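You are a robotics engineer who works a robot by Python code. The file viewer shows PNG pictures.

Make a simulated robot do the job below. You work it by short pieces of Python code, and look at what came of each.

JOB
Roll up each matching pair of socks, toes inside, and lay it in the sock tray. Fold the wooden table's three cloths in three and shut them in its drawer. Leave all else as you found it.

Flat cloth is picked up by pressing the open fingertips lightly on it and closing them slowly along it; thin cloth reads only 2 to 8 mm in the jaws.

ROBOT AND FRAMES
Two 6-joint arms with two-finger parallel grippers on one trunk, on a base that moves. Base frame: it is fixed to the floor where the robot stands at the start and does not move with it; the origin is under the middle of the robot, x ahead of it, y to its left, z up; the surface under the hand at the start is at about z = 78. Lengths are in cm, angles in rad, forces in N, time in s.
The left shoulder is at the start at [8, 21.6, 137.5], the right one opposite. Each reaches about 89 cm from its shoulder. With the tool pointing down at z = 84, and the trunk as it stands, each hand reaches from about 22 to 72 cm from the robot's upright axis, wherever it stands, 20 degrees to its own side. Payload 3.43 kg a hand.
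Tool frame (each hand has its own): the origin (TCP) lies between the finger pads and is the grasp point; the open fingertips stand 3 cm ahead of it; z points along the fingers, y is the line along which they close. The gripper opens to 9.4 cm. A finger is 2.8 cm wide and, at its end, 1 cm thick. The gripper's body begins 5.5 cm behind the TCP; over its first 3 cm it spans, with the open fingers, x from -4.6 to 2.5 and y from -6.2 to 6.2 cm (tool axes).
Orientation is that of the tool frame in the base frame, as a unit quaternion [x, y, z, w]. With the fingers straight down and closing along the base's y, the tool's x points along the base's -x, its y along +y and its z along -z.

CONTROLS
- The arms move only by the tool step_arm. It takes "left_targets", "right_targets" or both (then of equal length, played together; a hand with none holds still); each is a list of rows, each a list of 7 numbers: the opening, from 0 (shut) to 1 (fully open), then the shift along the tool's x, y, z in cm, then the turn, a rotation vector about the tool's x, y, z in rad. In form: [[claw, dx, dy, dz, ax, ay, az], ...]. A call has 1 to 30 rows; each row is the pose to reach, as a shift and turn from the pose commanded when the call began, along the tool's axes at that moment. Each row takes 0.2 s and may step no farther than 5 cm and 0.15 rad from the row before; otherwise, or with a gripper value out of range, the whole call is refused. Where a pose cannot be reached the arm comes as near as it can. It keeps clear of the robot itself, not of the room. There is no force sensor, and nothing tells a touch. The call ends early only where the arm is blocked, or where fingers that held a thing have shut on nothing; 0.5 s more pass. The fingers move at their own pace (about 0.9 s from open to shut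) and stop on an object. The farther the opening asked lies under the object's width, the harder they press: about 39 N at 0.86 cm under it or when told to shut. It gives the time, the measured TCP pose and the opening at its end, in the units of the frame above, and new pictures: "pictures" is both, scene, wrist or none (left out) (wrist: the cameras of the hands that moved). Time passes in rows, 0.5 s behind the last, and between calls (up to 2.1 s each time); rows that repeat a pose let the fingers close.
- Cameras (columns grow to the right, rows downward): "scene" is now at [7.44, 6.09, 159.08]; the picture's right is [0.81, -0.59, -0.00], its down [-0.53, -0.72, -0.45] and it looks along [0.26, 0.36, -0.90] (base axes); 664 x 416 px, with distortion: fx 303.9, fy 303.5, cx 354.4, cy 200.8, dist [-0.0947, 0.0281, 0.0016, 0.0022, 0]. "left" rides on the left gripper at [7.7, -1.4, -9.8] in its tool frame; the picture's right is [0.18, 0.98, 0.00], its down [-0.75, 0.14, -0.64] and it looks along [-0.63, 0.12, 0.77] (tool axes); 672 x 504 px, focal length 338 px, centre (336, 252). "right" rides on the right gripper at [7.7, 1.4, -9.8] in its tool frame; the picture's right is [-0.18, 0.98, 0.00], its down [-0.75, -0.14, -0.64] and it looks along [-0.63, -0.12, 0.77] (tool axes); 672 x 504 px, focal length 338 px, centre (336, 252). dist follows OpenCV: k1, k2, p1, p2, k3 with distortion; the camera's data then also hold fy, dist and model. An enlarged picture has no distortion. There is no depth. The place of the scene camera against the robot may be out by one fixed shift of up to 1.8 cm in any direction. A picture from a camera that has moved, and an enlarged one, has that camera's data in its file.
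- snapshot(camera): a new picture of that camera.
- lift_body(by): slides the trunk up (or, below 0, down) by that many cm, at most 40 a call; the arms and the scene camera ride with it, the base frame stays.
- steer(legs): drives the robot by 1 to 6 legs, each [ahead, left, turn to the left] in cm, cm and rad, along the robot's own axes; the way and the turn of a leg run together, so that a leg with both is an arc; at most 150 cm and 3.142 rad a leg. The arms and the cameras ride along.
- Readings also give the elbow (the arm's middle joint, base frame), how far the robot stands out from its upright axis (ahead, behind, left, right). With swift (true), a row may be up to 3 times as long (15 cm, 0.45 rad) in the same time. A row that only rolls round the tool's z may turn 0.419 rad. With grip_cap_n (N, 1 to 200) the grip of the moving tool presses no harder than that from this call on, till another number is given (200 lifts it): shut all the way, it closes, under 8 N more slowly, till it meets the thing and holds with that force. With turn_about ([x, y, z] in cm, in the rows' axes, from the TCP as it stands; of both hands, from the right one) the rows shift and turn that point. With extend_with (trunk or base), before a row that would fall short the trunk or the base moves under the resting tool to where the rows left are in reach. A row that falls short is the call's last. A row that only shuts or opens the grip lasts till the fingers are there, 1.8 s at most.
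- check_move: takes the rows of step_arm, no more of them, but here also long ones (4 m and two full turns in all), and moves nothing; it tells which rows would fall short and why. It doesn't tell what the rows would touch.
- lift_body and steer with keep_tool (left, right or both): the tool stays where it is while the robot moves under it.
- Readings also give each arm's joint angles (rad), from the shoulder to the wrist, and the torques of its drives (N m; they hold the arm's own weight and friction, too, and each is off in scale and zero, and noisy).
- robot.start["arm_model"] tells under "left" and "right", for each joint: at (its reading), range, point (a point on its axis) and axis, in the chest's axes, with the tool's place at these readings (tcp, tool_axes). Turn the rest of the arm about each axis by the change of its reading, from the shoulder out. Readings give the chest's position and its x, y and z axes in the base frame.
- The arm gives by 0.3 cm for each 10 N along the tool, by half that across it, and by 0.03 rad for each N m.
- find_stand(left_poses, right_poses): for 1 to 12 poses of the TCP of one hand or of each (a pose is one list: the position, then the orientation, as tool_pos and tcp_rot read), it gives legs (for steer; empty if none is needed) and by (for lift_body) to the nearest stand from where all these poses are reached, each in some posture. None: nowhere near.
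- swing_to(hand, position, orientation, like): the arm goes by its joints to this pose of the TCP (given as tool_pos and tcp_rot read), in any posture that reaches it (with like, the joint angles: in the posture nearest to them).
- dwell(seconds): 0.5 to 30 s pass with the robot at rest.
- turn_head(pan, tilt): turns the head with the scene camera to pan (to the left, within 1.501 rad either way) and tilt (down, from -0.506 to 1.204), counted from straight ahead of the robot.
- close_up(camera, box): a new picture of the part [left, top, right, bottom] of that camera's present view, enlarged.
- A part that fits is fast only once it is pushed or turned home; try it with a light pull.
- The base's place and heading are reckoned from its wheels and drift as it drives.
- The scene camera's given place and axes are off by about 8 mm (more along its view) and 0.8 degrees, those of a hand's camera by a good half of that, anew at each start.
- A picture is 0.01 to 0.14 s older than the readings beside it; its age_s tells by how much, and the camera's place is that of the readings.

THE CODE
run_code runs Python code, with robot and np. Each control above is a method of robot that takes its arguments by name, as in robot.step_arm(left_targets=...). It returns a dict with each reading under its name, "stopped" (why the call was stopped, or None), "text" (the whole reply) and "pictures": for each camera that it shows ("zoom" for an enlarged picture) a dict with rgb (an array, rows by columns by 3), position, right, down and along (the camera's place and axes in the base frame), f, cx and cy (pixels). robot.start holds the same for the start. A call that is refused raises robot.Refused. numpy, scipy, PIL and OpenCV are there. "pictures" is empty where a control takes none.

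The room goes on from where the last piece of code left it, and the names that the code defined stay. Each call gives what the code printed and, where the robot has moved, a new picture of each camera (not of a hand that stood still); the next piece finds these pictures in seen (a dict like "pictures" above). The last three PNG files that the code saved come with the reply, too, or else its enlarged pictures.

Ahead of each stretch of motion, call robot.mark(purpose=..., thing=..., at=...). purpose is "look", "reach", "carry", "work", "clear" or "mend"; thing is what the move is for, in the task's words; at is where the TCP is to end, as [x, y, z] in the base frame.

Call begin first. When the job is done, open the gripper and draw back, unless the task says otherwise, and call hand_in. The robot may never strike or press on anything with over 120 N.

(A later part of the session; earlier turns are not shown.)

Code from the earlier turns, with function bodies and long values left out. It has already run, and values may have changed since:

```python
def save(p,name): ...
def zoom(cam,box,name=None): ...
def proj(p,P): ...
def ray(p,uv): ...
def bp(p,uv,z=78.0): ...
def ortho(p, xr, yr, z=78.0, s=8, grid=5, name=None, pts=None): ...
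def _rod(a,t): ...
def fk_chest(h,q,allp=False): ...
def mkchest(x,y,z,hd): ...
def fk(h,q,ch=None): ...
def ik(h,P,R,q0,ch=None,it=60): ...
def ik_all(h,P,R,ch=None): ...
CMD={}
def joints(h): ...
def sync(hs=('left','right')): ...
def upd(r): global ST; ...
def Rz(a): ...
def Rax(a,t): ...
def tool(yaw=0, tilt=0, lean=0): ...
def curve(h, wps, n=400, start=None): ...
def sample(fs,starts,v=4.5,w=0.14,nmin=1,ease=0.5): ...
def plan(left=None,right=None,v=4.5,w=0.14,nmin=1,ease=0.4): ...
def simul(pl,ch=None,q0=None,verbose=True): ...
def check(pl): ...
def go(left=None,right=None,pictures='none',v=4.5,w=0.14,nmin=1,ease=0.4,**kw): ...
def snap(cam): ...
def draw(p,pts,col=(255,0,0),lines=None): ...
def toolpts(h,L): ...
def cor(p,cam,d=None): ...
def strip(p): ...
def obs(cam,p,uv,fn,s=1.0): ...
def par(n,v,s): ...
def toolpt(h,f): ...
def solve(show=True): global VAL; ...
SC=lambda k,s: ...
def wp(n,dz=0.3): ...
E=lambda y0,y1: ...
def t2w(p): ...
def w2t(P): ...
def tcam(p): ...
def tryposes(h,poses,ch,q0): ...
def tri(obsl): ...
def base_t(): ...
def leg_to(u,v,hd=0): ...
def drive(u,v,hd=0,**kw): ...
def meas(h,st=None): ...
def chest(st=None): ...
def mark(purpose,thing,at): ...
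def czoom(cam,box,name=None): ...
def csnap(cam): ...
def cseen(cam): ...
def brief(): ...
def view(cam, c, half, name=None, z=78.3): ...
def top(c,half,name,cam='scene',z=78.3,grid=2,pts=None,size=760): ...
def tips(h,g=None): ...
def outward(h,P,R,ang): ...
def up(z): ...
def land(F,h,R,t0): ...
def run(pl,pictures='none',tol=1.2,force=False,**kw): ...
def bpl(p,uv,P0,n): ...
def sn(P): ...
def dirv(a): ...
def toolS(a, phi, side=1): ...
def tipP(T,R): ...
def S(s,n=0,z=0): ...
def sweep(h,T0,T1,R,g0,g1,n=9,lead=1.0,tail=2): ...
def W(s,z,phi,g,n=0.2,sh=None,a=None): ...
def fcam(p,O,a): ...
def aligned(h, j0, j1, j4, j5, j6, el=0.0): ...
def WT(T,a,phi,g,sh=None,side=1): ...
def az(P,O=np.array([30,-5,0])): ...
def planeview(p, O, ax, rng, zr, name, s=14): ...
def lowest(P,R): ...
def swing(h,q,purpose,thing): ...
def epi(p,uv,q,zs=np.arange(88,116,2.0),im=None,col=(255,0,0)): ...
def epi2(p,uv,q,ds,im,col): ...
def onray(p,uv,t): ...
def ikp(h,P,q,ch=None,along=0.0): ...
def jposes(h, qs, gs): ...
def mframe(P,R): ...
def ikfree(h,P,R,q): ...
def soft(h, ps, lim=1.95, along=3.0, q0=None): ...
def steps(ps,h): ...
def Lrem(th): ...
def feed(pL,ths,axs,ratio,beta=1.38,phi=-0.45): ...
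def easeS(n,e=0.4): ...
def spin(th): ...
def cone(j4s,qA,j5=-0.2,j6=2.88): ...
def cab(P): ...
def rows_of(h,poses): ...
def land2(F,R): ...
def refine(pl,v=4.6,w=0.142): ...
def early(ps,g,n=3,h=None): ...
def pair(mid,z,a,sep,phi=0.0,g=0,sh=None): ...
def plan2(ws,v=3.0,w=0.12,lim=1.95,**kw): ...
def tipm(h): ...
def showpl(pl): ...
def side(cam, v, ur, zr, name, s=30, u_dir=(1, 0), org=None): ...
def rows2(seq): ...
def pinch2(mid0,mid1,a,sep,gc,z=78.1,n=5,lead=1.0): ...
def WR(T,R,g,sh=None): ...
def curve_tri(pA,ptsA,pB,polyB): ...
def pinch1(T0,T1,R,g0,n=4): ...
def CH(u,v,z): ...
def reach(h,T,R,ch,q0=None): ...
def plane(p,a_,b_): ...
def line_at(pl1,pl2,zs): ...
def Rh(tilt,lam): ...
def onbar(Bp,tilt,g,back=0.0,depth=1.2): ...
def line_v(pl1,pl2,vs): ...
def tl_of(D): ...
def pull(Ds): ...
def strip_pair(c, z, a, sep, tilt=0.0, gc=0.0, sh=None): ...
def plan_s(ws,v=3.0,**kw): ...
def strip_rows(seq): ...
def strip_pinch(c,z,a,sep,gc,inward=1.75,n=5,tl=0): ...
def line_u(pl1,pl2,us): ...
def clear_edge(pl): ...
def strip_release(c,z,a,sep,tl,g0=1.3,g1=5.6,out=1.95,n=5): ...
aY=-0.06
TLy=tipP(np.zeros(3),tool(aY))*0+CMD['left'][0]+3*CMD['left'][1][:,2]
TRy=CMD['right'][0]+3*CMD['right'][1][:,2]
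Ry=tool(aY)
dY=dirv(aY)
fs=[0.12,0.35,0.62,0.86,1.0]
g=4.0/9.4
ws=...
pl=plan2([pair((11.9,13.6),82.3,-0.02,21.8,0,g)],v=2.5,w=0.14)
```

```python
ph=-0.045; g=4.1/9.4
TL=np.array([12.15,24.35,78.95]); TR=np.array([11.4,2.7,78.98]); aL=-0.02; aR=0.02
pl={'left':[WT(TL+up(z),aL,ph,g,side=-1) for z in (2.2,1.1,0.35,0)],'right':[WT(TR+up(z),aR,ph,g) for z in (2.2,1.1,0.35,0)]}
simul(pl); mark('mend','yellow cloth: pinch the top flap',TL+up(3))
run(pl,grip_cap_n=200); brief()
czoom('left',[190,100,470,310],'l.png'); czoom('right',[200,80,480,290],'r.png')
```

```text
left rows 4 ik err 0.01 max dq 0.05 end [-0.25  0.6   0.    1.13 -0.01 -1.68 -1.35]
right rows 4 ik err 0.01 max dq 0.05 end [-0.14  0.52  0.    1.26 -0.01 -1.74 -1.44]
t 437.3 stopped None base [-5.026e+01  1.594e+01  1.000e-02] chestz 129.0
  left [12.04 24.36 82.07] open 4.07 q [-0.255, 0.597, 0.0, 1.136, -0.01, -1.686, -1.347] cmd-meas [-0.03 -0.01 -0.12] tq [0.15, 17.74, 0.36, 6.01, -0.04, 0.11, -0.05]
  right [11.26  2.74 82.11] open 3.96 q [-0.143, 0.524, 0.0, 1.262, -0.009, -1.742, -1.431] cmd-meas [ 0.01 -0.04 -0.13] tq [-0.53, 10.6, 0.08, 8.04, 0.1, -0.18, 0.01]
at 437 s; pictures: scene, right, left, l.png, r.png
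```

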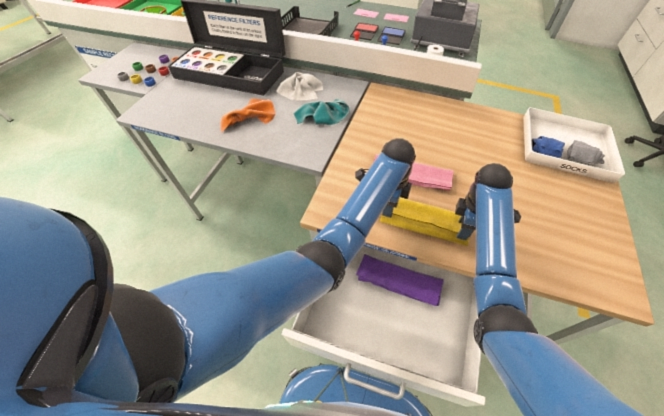

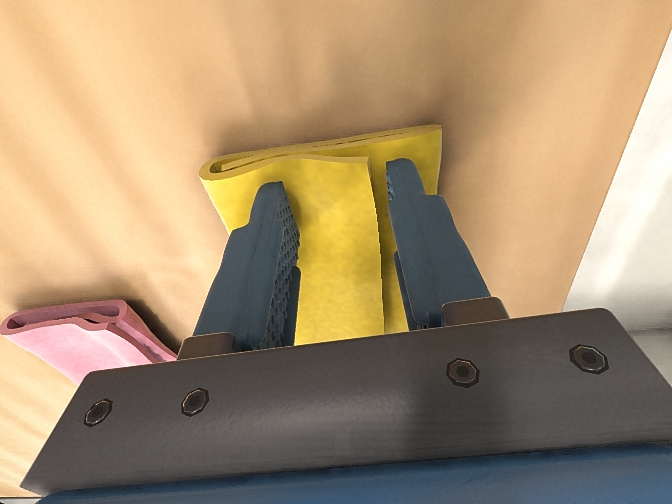

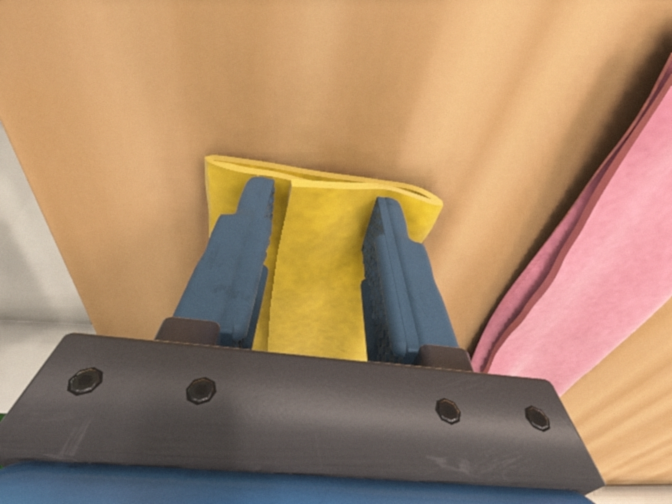

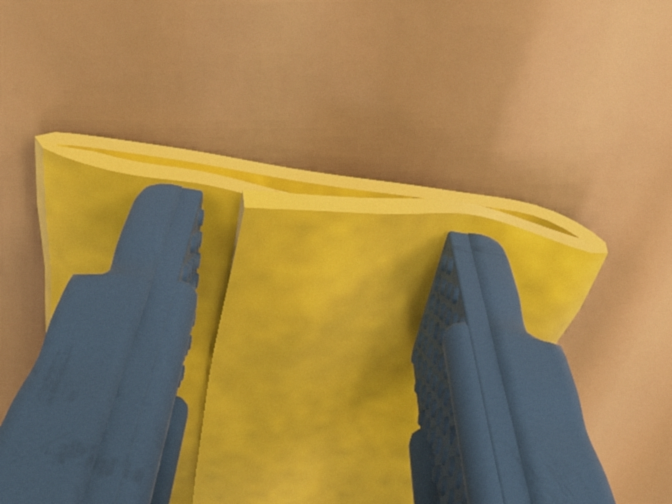

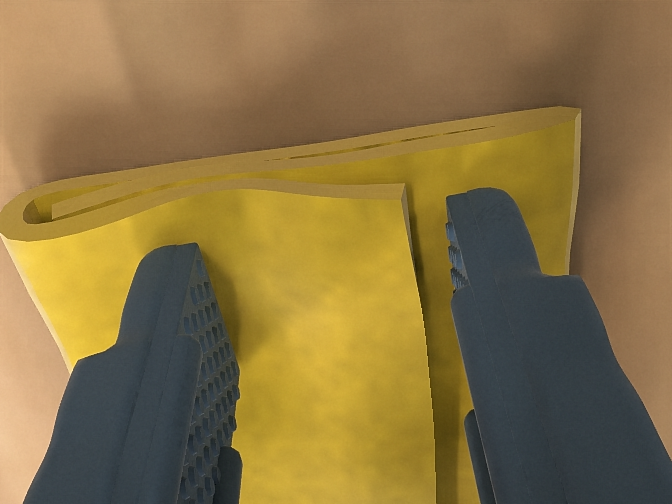

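```python
RL_=toolS(aL,ph,-1); RR_=toolS(aR,ph,1)
yL=dirv(aL)+up(0.045); yR=dirv(aR)+up(0.045)
pl={'left':sweep('left',TL,TL+yL*1.8,RL_,g,0,n=5,lead=0.6,tail=1)+[(tipP(TL+yL*1.8+up(0.4),RL_),RL_,0)],
    'right':sweep('right',TR,TR+yR*1.8,RR_,g,0,n=5,lead=0.6,tail=1)+[(tipP(TR+yR*1.8+up(0.4),RR_),RR_,0)]}
run(pl); brief()
czoom('left',[190,100,470,310],'l.png'); czoom('right',[200,80,480,290],'r.png'); view('scene',(12,13.5),11,'a.png',z=79.5)
```

```text
t 439.1 stopped None base [-5.026e+01  1.594e+01  1.000e-02] chestz 128.98
  left [13.84 24.35 82.54] open 0.65 q [-0.248, 0.658, 0.0, 1.042, -0.01, -1.653, -1.354] cmd-meas [-0.03 -0.03 -0.11] tq [0.01, 18.7, 0.41, 6.53, -0.18, 0.06, -0.02]
  right [13.02  2.76 82.53] open 0.76 q [-0.138, 0.579, 0.0, 1.18, -0.007, -1.714, -1.436] cmd-meas [ 0.05 -0.02 -0.07] tq [-0.49, 12.65, -0.22, 8.54, -0.2, -0.02, 0.02]
at 439 s; pictures: scene, right, left, l.png, r.png, a.png
```

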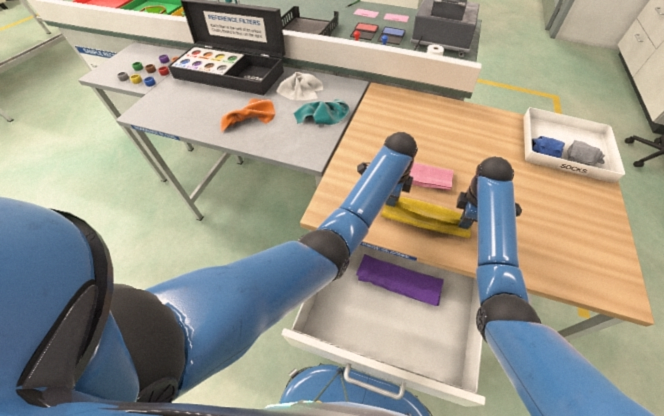

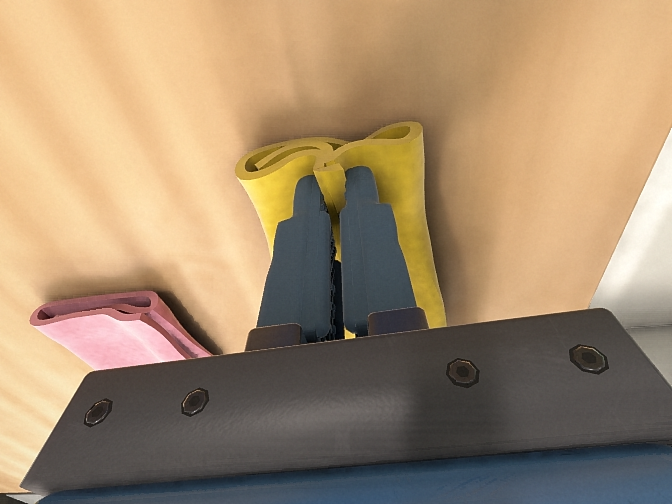

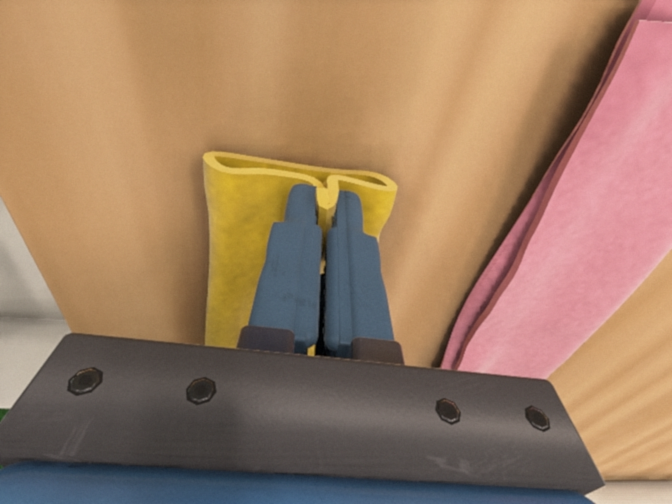

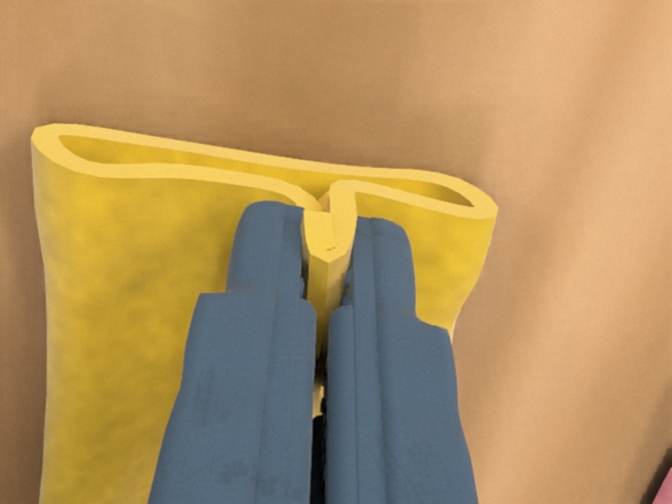

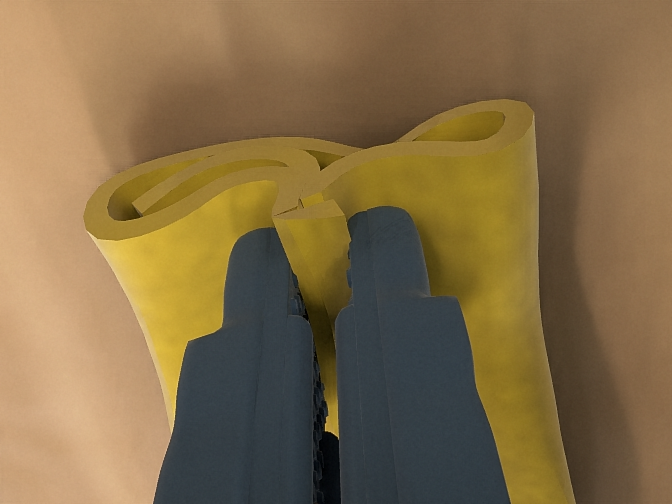

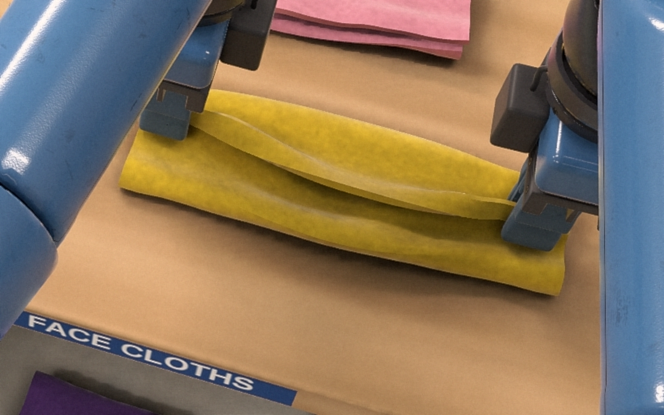

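```python
TL1=TL+yL*1.8; TR1=TR+yR*1.8
fs=[0.05,0.25,0.52,0.8,0.97,1.0]; zs=[1.0,1.45,1.55,1.4,1.0,0.55]
pl={'left':[WR(TL1-dirv(aL)*3.4*f+up(z),RL_,0) for f,z in zip(fs,zs)],'right':[WR(TR1-dirv(aR)*2.7*f+up(z),RR_,0) for f,z in zip(fs,zs)]}
mark('mend','yellow cloth: roll the folds to even thirds',pl['left'][-1][0])
run(pl); brief()
side('left',26.0,(2,22),(76,85),'l.png',s=38); side('right',0.9,(2,22),(76,85),'r.png',s=38); top((12,13.5),15,'t1.png',z=79.3,grid=1)
```

```text
t 440.8 stopped None base [-5.026e+01  1.594e+01  1.000e-02] chestz 128.99
  left [10.44 24.38 82.65] open 0.65 q [-0.262, 0.545, 0.0, 1.243, -0.01, -1.74, -1.342] cmd-meas [-0.02  0.   -0.07] tq [0.0, 18.25, 0.34, 6.32, -0.12, 0.11, -0.02]
  right [10.38  2.72 82.72] open 0.76 q [-0.145, 0.497, 0.0, 1.325, -0.009, -1.777, -1.429] cmd-meas [-0.02 -0.04 -0.11] tq [-0.15, 10.97, -0.28, 8.75, -0.11, -0.14, 0.02]
at 441 s; pictures: scene, right, left, l.png, r.png, t1.png
```

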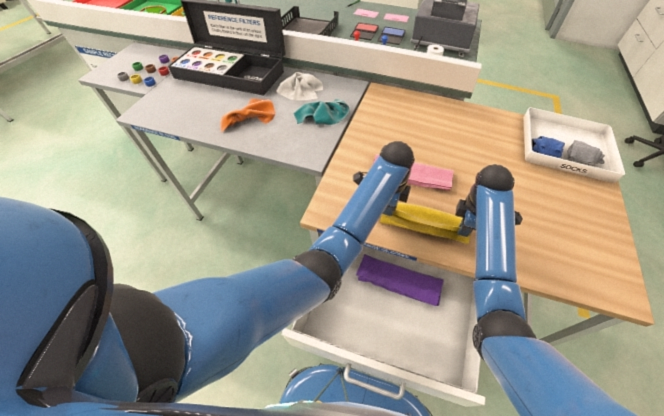

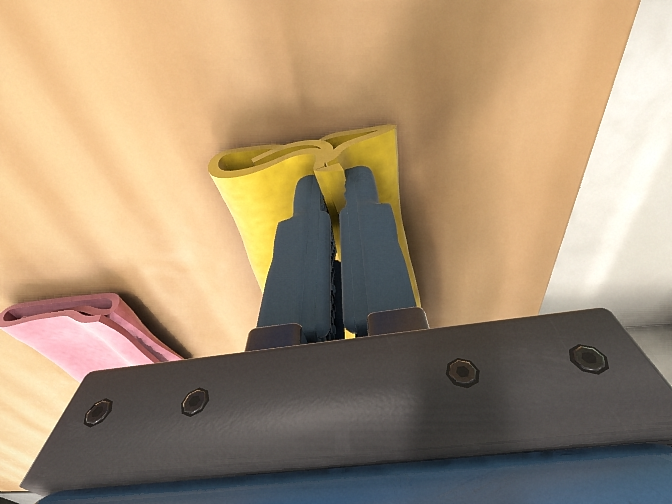

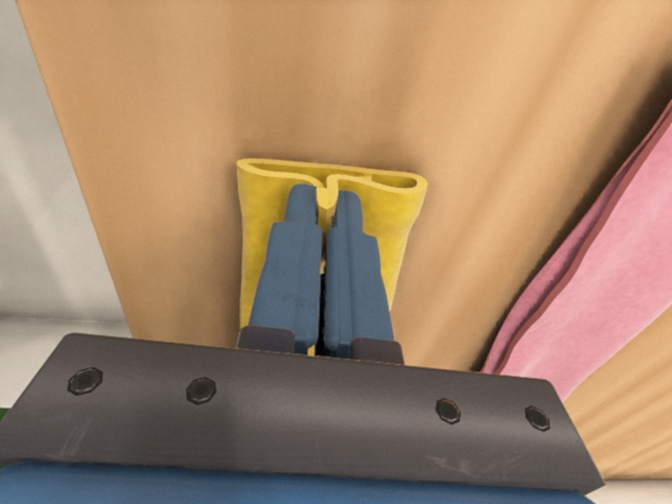

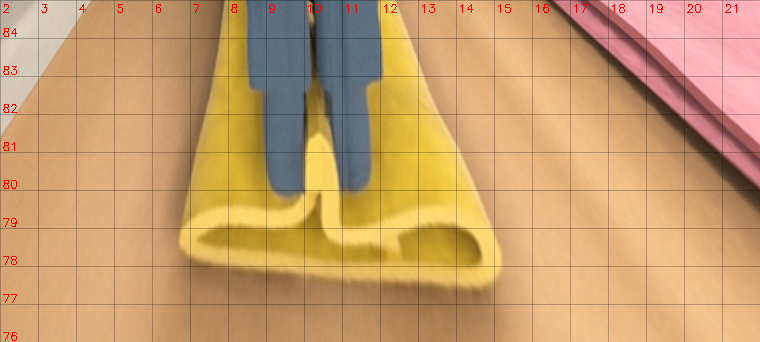

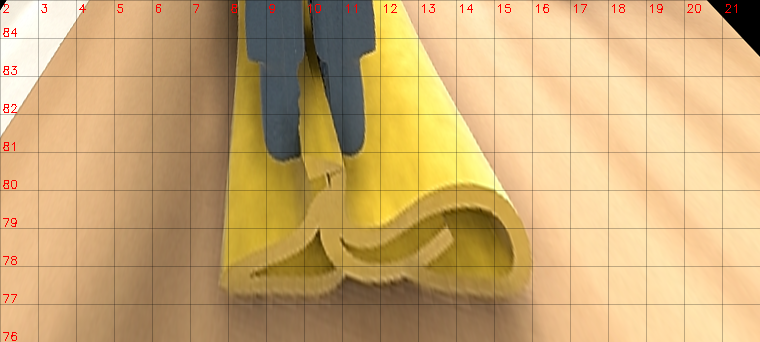

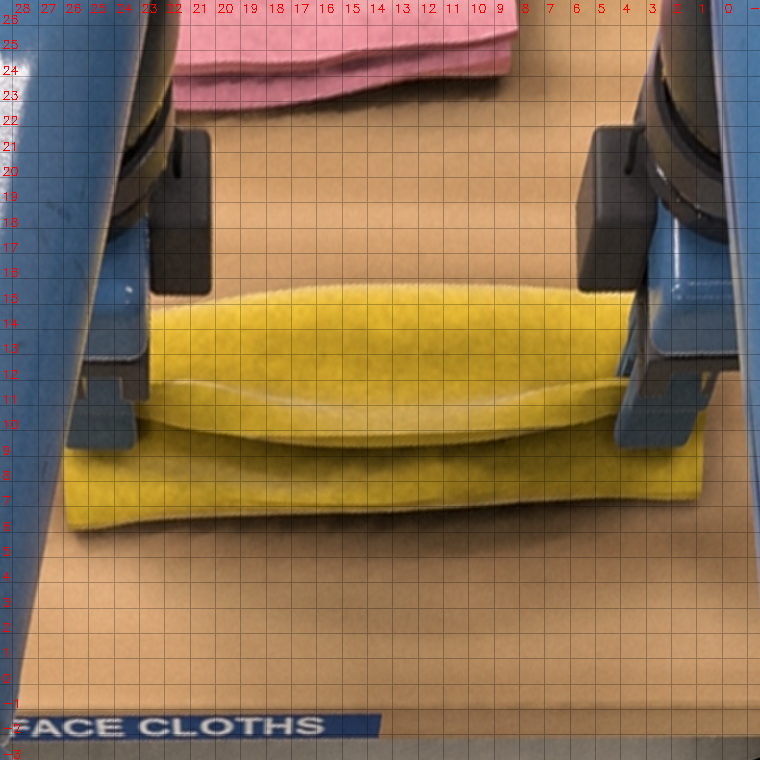

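```python
TL2=TL1-dirv(aL)*3.4; TR2=TR1-dirv(aR)*2.7
def rel(T,y,R):
    ps=[WR(T+up(0.05),R,0)]
    for k in range(1,7):
        f=np.clip((k-0.8)/5.2,0,1); ps.append(WR(T-y*1.75*f+up(0.03),R,(0.7+3.5*min(1,k/5))/9.4))
    return ps+[WR(T-y*1.9+up(z),R,4.2/9.4) for z in (0.9,2.2,3.4)]
pl={'left':soft('left',rel(TL2,yL,RL_)),'right':soft('right',rel(TR2,yR,RR_))}; simul(pl)
mark('mend','yellow cloth: smooth the flap out',pl['left'][-1][0])
run(pl); brief()
side('left',26.0,(2,22),(76,85),'l.png',s=38); side('right',0.9,(2,22),(76,85),'r.png',s=38); top((12,13.5),15,'t1.png',z=79.3,grid=1)
```

```text
left rows 10 ik err 0.01 max dq 0.04 end [-0.27  0.5   0.    1.4  -0.01 -1.86 -1.34]
right rows 10 ik err 0.01 max dq 0.04 end [-0.15  0.46  0.    1.47 -0.01 -1.89 -1.43]
t 443.3 stopped None base [-5.027e+01  1.594e+01  1.000e-02] chestz 128.99
  left [ 8.51 24.45 85.43] open 4.25 q [-0.269, 0.499, 0.0, 1.407, -0.012, -1.855, -1.335] cmd-meas [ 0.   -0.03 -0.09] tq [0.38, 16.94, 0.49, 6.18, -0.06, 0.08, -0.06]
  right [ 8.4   2.65 85.4 ] open 4.25 q [-0.15, 0.454, 0.0, 1.482, -0.009, -1.887, -1.426] cmd-meas [ 0.07 -0.01 -0.03] tq [-0.16, 11.21, -0.33, 8.62, 0.01, -0.1, -0.02]
at 443 s; pictures: scene, right, left, l.png, r.png, t1.png
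```

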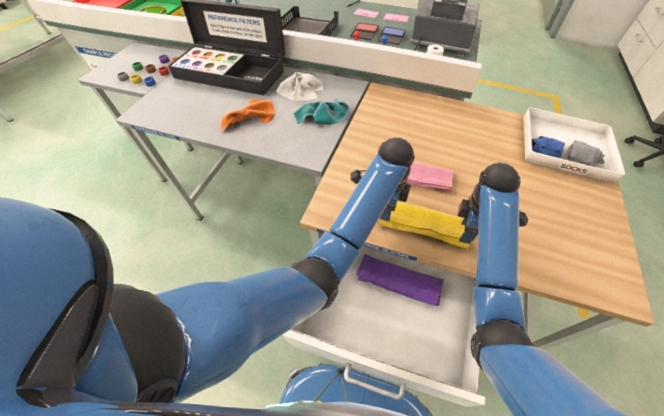

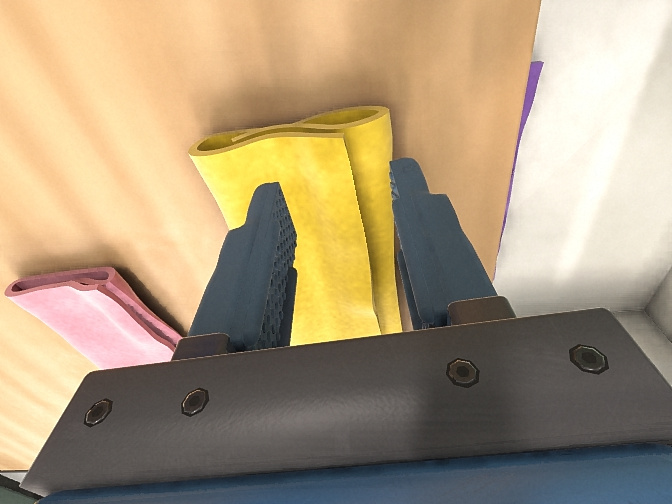

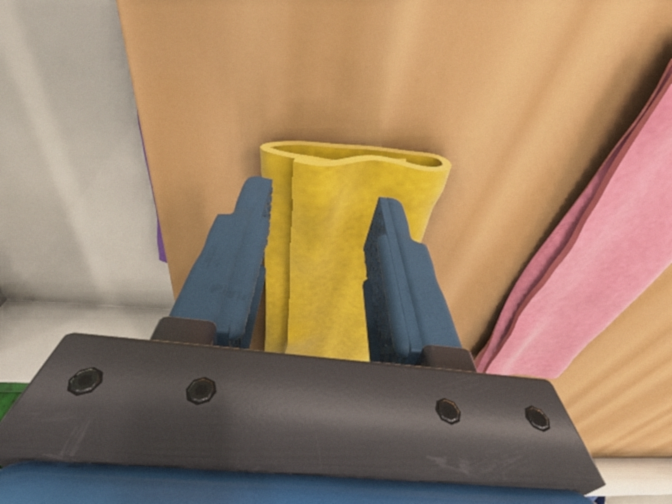

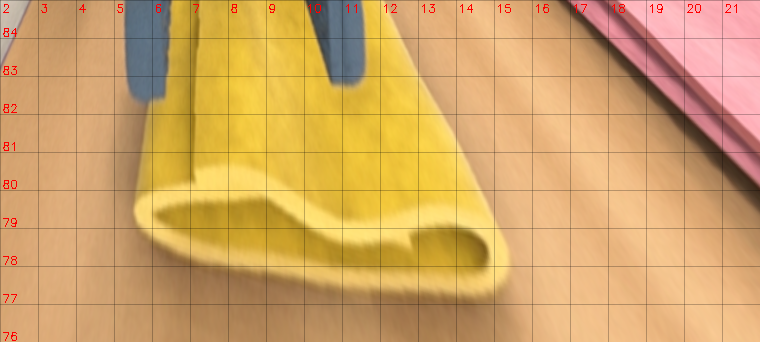

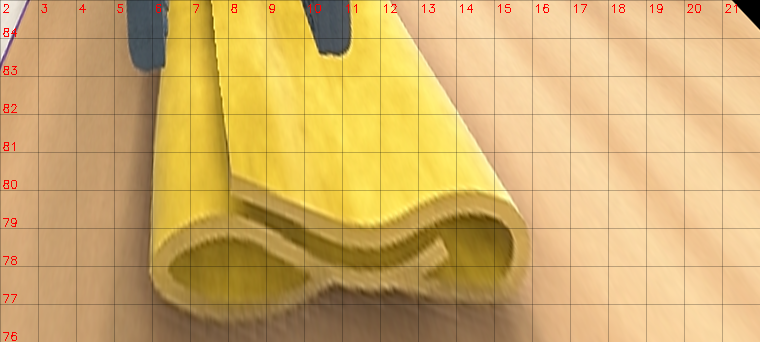

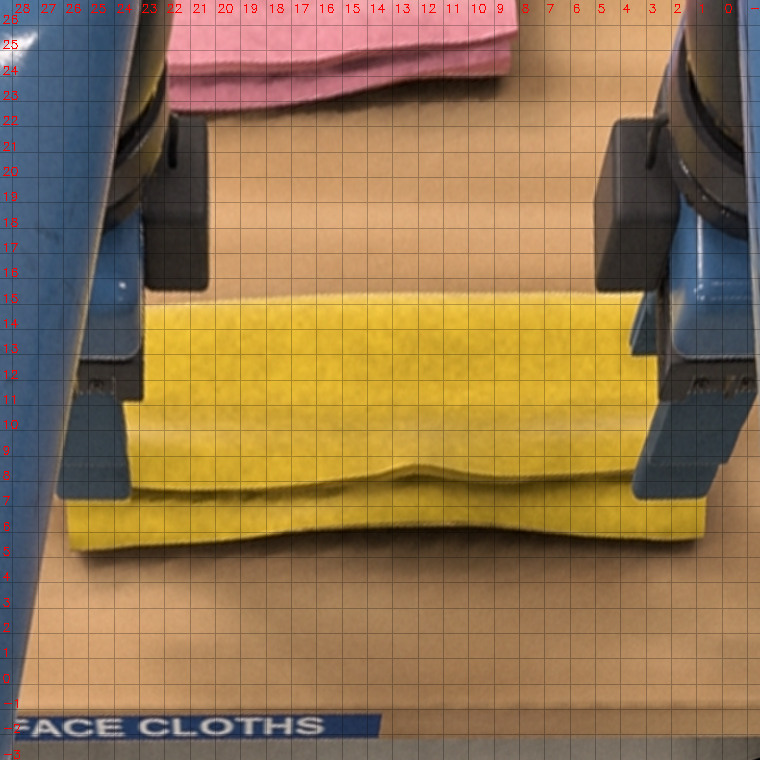

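```python
aY=0.01; cY=np.array([10.6,13.28]); sp=18.4
pl=plan2([strip_pair(cY+[-0.3,0],82.3,aY,sp+0.6,0,5.2),strip_pair(cY,80.6,aY,sp,0,5.2)],v=2.5,w=0.14)
for z in (79.5,78.85):
    w=strip_pair(cY,z,aY,sp,0,5.2); pl['left'].append(w[0]); pl['right'].append(w[1])
showpl(pl)
```

```text
left rows 17 ik err 0.01 max dq 0.13 end [-0.29  0.59  0.    1.13  0.   -1.73  0.29]
right rows 17 ik err 0.01 max dq 0.13 end [-0.17  0.54  0.    1.23 -0.   -1.77  0.17]
0  l T[ 8.6 24.4 82.3] ax[0.04 0.  ] g4.2 | r T[ 8.6  2.6 82.4] ax[ 0.04 -0.  ] g4.2 | sep 21.8
1  l T[ 8.7 24.4 82.3] ax[0.04 0.  ] g4.3 | r T[ 8.6  2.6 82.4] ax[ 0.04 -0.  ] g4.3 | sep 21.8
2  l T[ 8.7 24.4 82.3] ax[0.04 0.  ] g4.4 | r T[ 8.6  2.7 82.4] ax[ 0.04 -0.  ] g4.4 | sep 21.7
3  l T[ 8.7 24.4 82.3] ax[0.04 0.01] g4.4 | r T[ 8.7  2.7 82.4] ax[ 0.04 -0.01] g4.4 | sep 21.7
4  l T[ 8.8 24.3 82.3] ax[0.03 0.01] g4.5 | r T[ 8.7  2.7 82.4] ax[ 0.03 -0.01] g4.5 | sep 21.6
5  l T[ 8.8 24.2 82.3] ax[0.03 0.01] g4.6 | r T[ 8.8  2.8 82.4] ax[ 0.03 -0.01] g4.6 | sep 21.5
6  l T[ 8.9 24.1 82.3] ax[0.02 0.01] g4.7 | r T[ 9.   2.8 82.4] ax[ 0.02 -0.01] g4.7 | sep 21.3
7  l T[ 9.1 24.  82.3] ax[0.02 0.01] g4.8 | r T[ 9.1  2.9 82.4] ax[ 0.02 -0.01] g4.8 | sep 21.1
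8  l T[ 9.2 23.8 82.3] ax[0.02 0.01] g4.8 | r T[ 9.3  3.  82.4] ax[ 0.02 -0.01] g4.8 | sep 20.8
9  l T[ 9.4 23.6 82.3] ax[0.01 0.01] g4.9 | r T[ 9.5  3.2 82.3] ax[ 0.01 -0.01] g4.9 | sep 20.5
10  l T[ 9.6 23.4 82.3] ax[0.01 0.01] g5.0 | r T[ 9.7  3.3 82.3] ax[ 0.01 -0.01] g5.0 | sep 20.1
11  l T[ 9.8 23.2 82.3] ax[0.01 0.  ] g5.1 | r T[ 9.9  3.4 82.3] ax[ 0.01 -0.  ] g5.1 | sep 19.8
12  l T[10.  23.  82.3] ax[0. 0.] g5.1 | r T[10.1  3.6 82.3] ax[ 0. -0.] g5.1 | sep 19.4
13  l T[10.2 22.8 82.3] ax[0. 0.] g5.2 | r T[10.3  3.7 82.3] ax[ 0. -0.] g5.2 | sep 19.1
14  l T[10.5 22.5 80.6] ax[0. 0.] g5.2 | r T[10.7  4.1 80.6] ax[0. 0.] g5.2 | sep 18.4
15  l T[10.5 22.5 79.5] ax[0. 0.] g5.2 | r T[10.7  4.1 79.5] ax[0. 0.] g5.2 | sep 18.4
16  l T[10.5 22.5 78.8] ax[0. 0.] g5.2 | r T[10.7  4.1 78.8] ax[0. 0.] g5.2 | sep 18.4
every row is in reach
every row is in reach
at 443 s; pictures: scene
```

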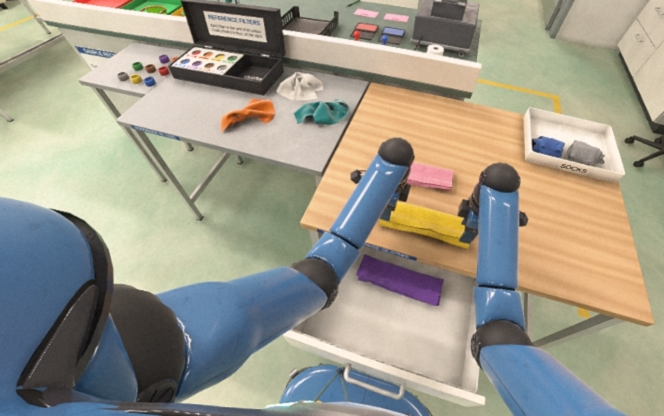

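```python
ws=[strip_pair(cY+[-0.2,0],81.9,aY,sp+0.3,0,5.2)]
pl=plan(left=[x[0] for x in ws],right=[x[1] for x in ws],v=2.5,w=0.27)
for z in (80.7,79.6,78.85):
    w=strip_pair(cY,z,aY,sp,0,5.2); pl['left'].append(w[0]); pl['right'].append(w[1])
simul(pl); print(steps(pl['left'],'left'))
mark('reach','yellow cloth, both ends',pl['left'][-1][0])
run(pl,swift=True); brief()
czoom('left',[130,60,510,345],'l.png'); czoom('right',[160,60,540,345],'r.png')
```

```text
left rows 11 ik err 0.01 max dq 0.24 end [-0.29  0.59  0.    1.13  0.   -1.73  0.29]
right rows 11 ik err 0.01 max dq 0.24 end [-0.17  0.54  0.    1.23 -0.   -1.77  0.17]
(np.float64(1.23), 0.238)
t 446.0 stopped None base [-5.027e+01  1.594e+01  1.000e-02] chestz 129.01
  left [10.56 22.48 82.09] open 5.0 q [-0.291, 0.593, 0.0, 1.14, -0.005, -1.728, 0.291] cmd-meas [-0.05  0.   -0.24] tq [-0.1, 16.06, 0.39, 5.48, 0.08, 0.04, -0.02]
  right [10.69  4.13 82.16] open 5.11 q [-0.168, 0.541, 0.0, 1.232, -0.002, -1.772, 0.171] cmd-meas [-0.   -0.05 -0.31] tq [-0.66, 10.27, -0.31, 7.76, 0.19, -0.23, -0.03]
at 446 s; pictures: scene, right, left, l.png, r.png
```

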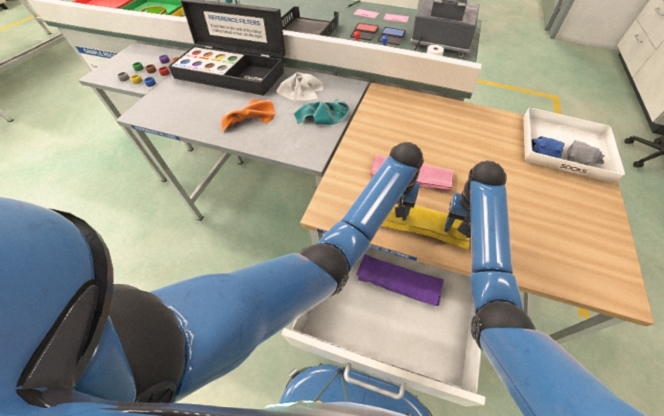

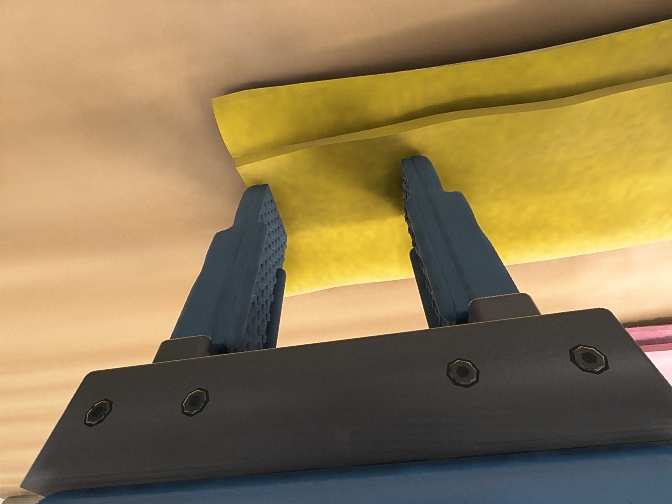

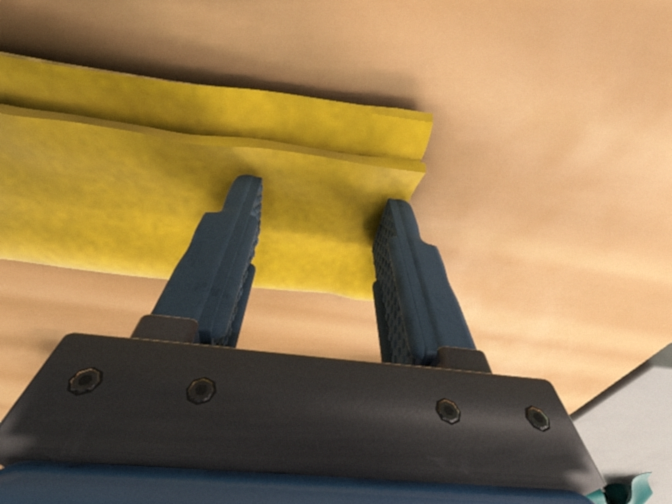

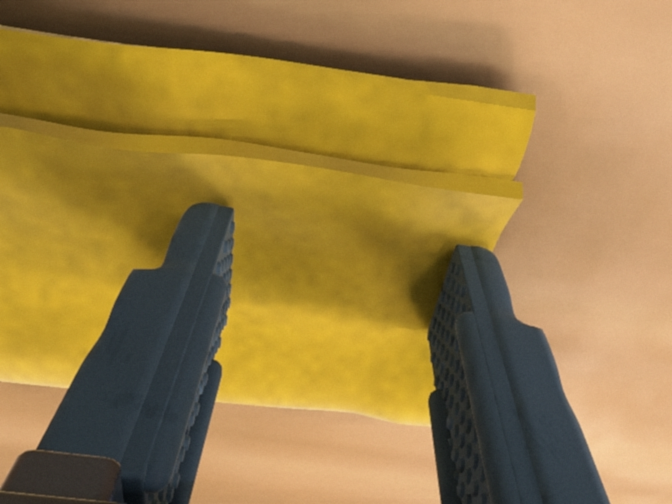

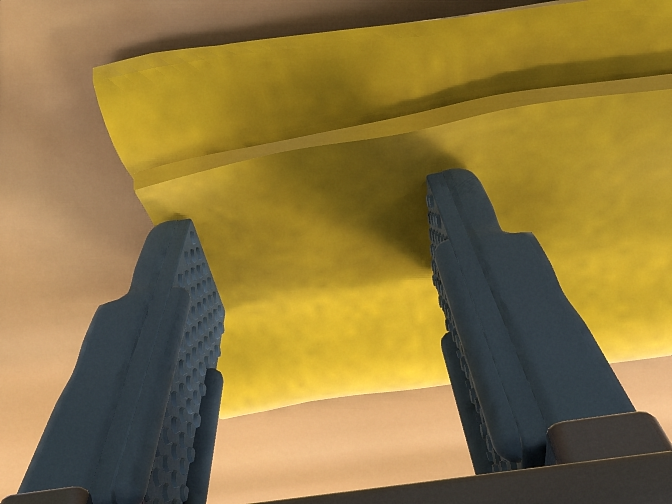

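```python
run(strip_pinch(cY,78.85,aY,sp,5.1,inward=1.65),grip_cap_n=22); brief()
czoom('left',[130,60,510,345],'l.png'); czoom('right',[160,60,540,345],'r.png'); view('scene',(10.5,13.3),12,'a.png',z=80)
```

```text
t 447.8 stopped None base [-5.026e+01  1.594e+01  1.000e-02] chestz 128.98
  left [10.51 20.84 82.38] open 1.76 q [-0.319, 0.606, 0.0, 1.131, -0.003, -1.728, 0.318] cmd-meas [ 0.02 -0.01 -0.03] tq [1.1, 18.34, 0.31, 5.94, -0.15, -0.07, -0.12]
  right [10.68  5.82 82.44] open 1.66 q [-0.197, 0.55, 0.0, 1.23, 0.0, -1.775, 0.202] cmd-meas [ 0.   -0.09 -0.09] tq [1.16, 11.45, -0.21, 7.96, -0.34, -0.08, 0.03]
at 448 s; pictures: scene, right, left, l.png, r.png, a.png
```

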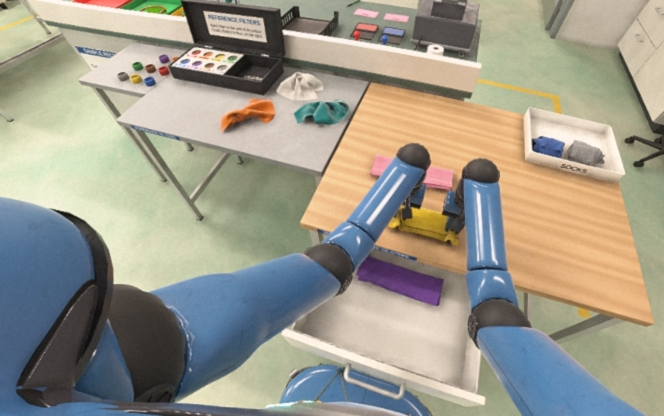

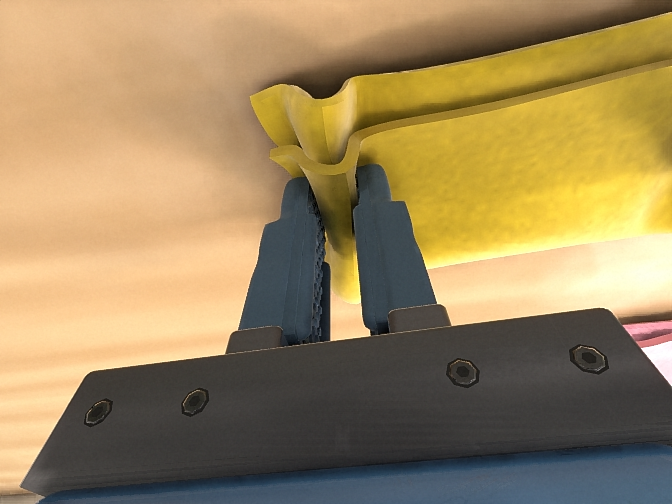

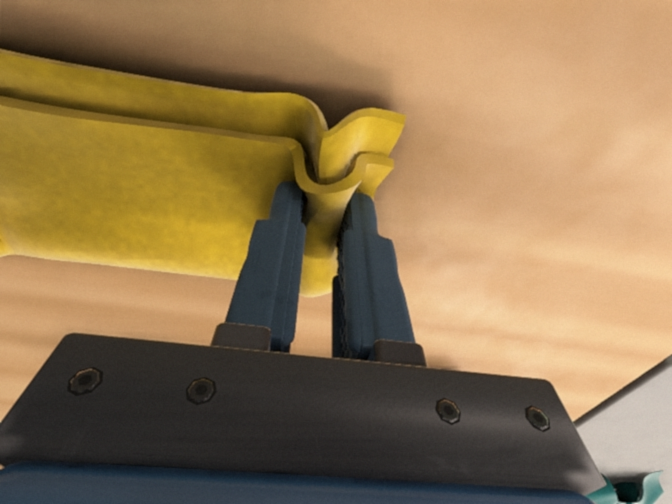

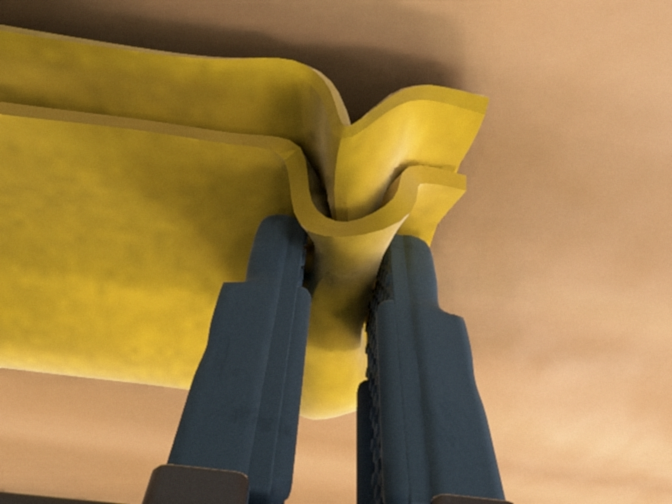

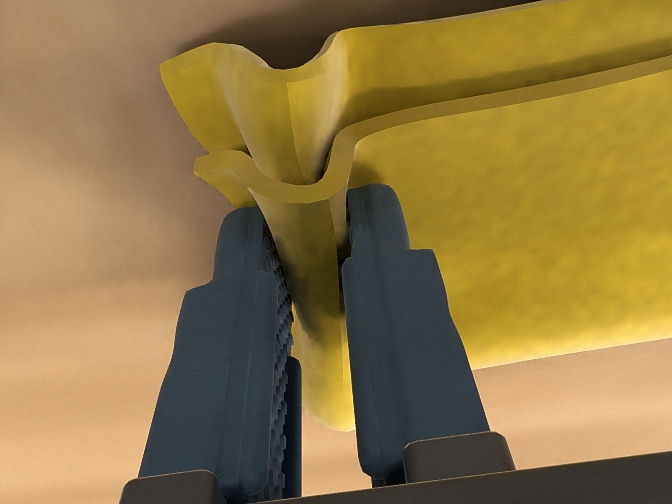

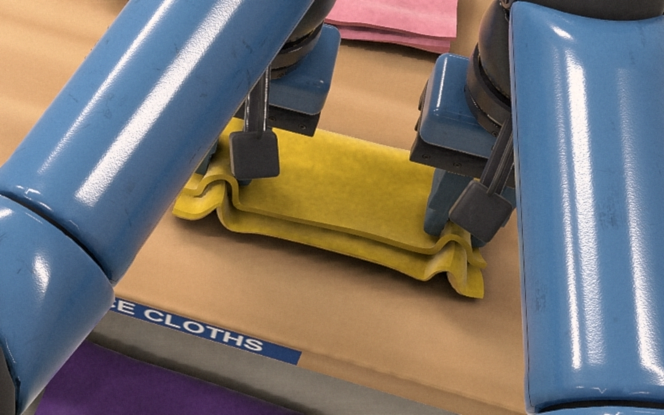

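```python
spY=sp-3.3
pl=plan2([strip_pair((8.0,13.6),82.6,0,spY,0,0),strip_pair((-3,15),83.2,0,spY,0.08,0),strip_pair((-11.5,16),77.0,0,spY,0.02,0),strip_pair((-12.5,16),69.0,0,spY,0,0),strip_pair((-12.4,16),65.6,0,spY,0,0)],v=3.2); showpl(pl); print(clear_edge(pl))
mark('carry','yellow cloth into the drawer',(-12.4,23.5,67))
run(pl); brief()
top((-12,16),17,'t1.png',z=64.5,grid=2)
```

```text
left rows 17 ik err 0.00 max dq 0.15 end [-0.45 -0.06  0.    1.63  0.   -1.58  0.44]
right rows 17 ik err 0.00 max dq 0.14 end [-0.42 -0.07  0.    1.65  0.   -1.58  0.44]
0  l T[ 9.7 20.9 80.9] ax[0. 0.] g0.0 | r T[ 9.8  5.8 80.8] ax[0. 0.] g0.0 | sep 15.1
1  l T[ 8.6 21.1 82.3] ax[0. 0.] g0.0 | r T[ 8.7  6.  82.2] ax[0. 0.] g0.0 | sep 15.1
2  l T[ 7.2 21.3 82.7] ax[0.01 0.  ] g0.0 | r T[ 7.2  6.1 82.7] ax[0.01 0.  ] g0.0 | sep 15.1
3  l T[ 5.2 21.5 82.9] ax[0.02 0.  ] g0.0 | r T[ 5.3  6.4 82.9] ax[0.03 0.  ] g0.0 | sep 15.1
4  l T[ 2.8 21.8 83.1] ax[ 0.05 -0.  ] g0.0 | r T[ 2.9  6.7 83. ] ax[0.08 0.01] g0.0 | sep 15.1
5  l T[ 0.2 22.1 83.2] ax[ 0.1  -0.02] g0.0 | r T[ 0.2  7.  83.1] ax[0.12 0.02] g0.0 | sep 15.1
6  l T[-2.3 22.5 83.2] ax[ 0.13 -0.02] g0.0 | r T[-2.3  7.4 83.2] ax[0.14 0.02] g0.0 | sep 15.1
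7  l T[-4.8 22.8 82.9] ax[ 0.14 -0.03] g0.0 | r T[-4.8  7.7 82.9] ax[0.15 0.03] g0.0 | sep 15.1
8  l T[-7.5 23.1 81.5] ax[ 0.12 -0.03] g0.0 | r T[-7.4  8.  81.6] ax[0.12 0.03] g0.0 | sep 15.1
9  l T[-9.8 23.4 79.6] ax[ 0.06 -0.01] g0.0 | r T[-9.8  8.3 79.6] ax[0.07 0.01] g0.0 | sep 15.1
10  l T[-11.3  23.5  77.6] ax[0.02 0.  ] g0.0 | r T[-11.3   8.4  77.6] ax[0.02 0.  ] g0.0 | sep 15.1
11  l T[-11.8  23.5  75.5] ax[0.02 0.  ] g0.0 | r T[-11.8   8.5  75.5] ax[0.02 0.  ] g0.0 | sep 15.1
12  l T[-12.2  23.5  73.2] ax[0.01 0.  ] g0.0 | r T[-12.2   8.5  73.2] ax[0.01 0.  ] g0.0 | sep 15.1
13  l T[-12.4  23.5  70.9] ax[0. 0.] g0.0 | r T[-12.4   8.5  70.9] ax[0. 0.] g0.0 | sep 15.1
14  l T[-12.5  23.5  68.8] ax[0. 0.] g0.0 | r T[-12.5   8.5  68.8] ax[0. 0.] g0.0 | sep 15.1
15  l T[-12.5  23.5  67.1] ax[0. 0.] g0.0 | r T[-12.5   8.5  67.1] ax[0. 0.] g0.0 | sep 15.1
16  l T[-12.4  23.5  65.6] ax[0. 0.] g0.0 | r T[-12.4   8.5  65.6] ax[0. 0.] g0.0 | sep 15.1
every row is in reach
every row is in reach
(np.float64(2.8), np.float64(4.7))
t 451.7 stopped None base [-5.026e+01  1.594e+01  1.000e-02] chestz 128.99
  left [-12.31  23.53  68.58] open 1.19 q [-0.449, -0.059, 0.0, 1.637, 0.0, -1.569, 0.44] cmd-meas [-0.09  0.02  0.02] tq [1.77, 6.05, 0.42, 5.89, -0.8, -0.37, -0.17]
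  right [-12.42   8.64  68.66] open 1.4 q [-0.429, -0.075, 0.0, 1.655, 0.003, -1.574, 0.447] cmd-meas [ 0.02 -0.19 -0.06] tq [1.81, 3.51, -0.25, 8.83, -1.17, -0.43, 0.01]
at 452 s; pictures: scene, right, left, t1.png
```

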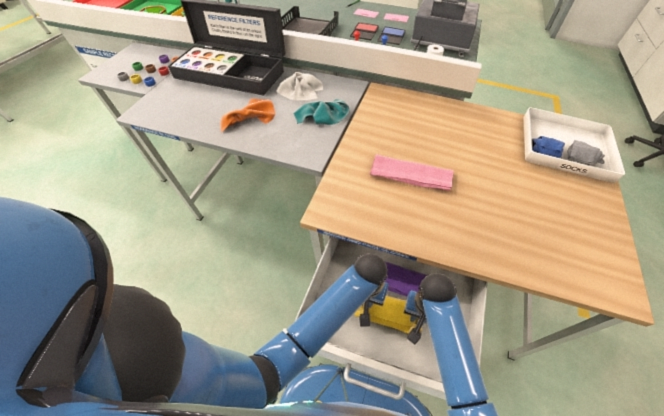

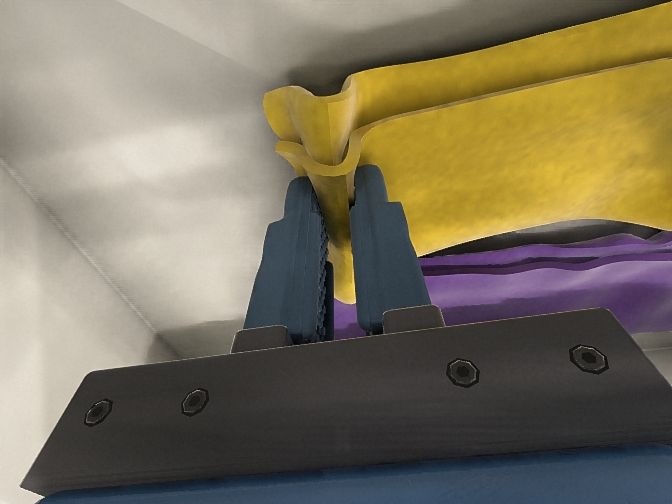

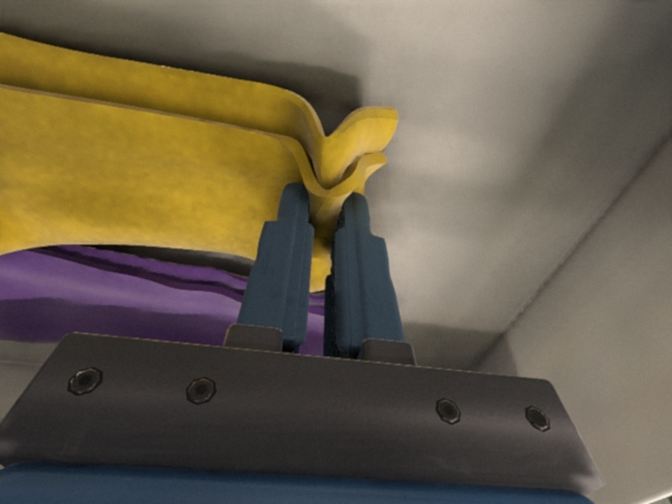

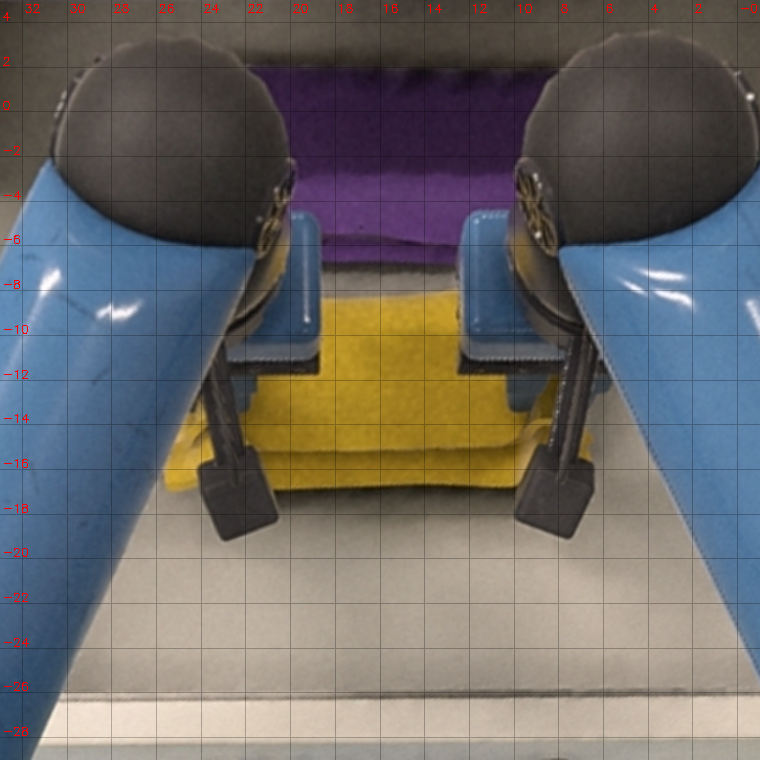

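```python
def strip_release2(c,z,a,sep,tl,g0=1.4,g1=5.3,out=2.2,n=5):
    seq=[(c,z+0.7,a,sep-0.1,tl,0),(c,z,a,sep-0.2,tl,0)]
    for k in range(1,n+2):
        f=np.clip((k-0.1)/(n+0.3),0,1); seq.append((c,z,a,sep-0.2+2*out*f,tl,g0+(g1-g0)*min(1,k/n)))
    return strip_rows(seq)
cD=(-12.3,16)
run(strip_release2(cD,63.9,0,spY,0)); brief()
czoom('left',[130,60,510,345],'l.png'); czoom('right',[160,60,540,345],'r.png')
```

```text
t 453.5 stopped None base [-5.026e+01  1.594e+01  1.000e-02] chestz 128.99
  left [-12.26  25.68  66.97] open 5.29 q [-0.389, -0.073, 0.0, 1.6, -0.002, -1.522, 0.375] cmd-meas [-0.04 -0.03 -0.07] tq [0.69, 6.31, 0.39, 5.65, -0.43, -0.12, -0.06]
  right [-12.31   6.48  67.04] open 5.29 q [-0.367, -0.087, 0.0, 1.616, 0.002, -1.527, 0.382] cmd-meas [ 0.01 -0.13 -0.14] tq [-0.41, 3.45, -0.21, 8.07, -0.54, -0.32, 0.0]
at 454 s; pictures: scene, right, left, l.png, r.png
```

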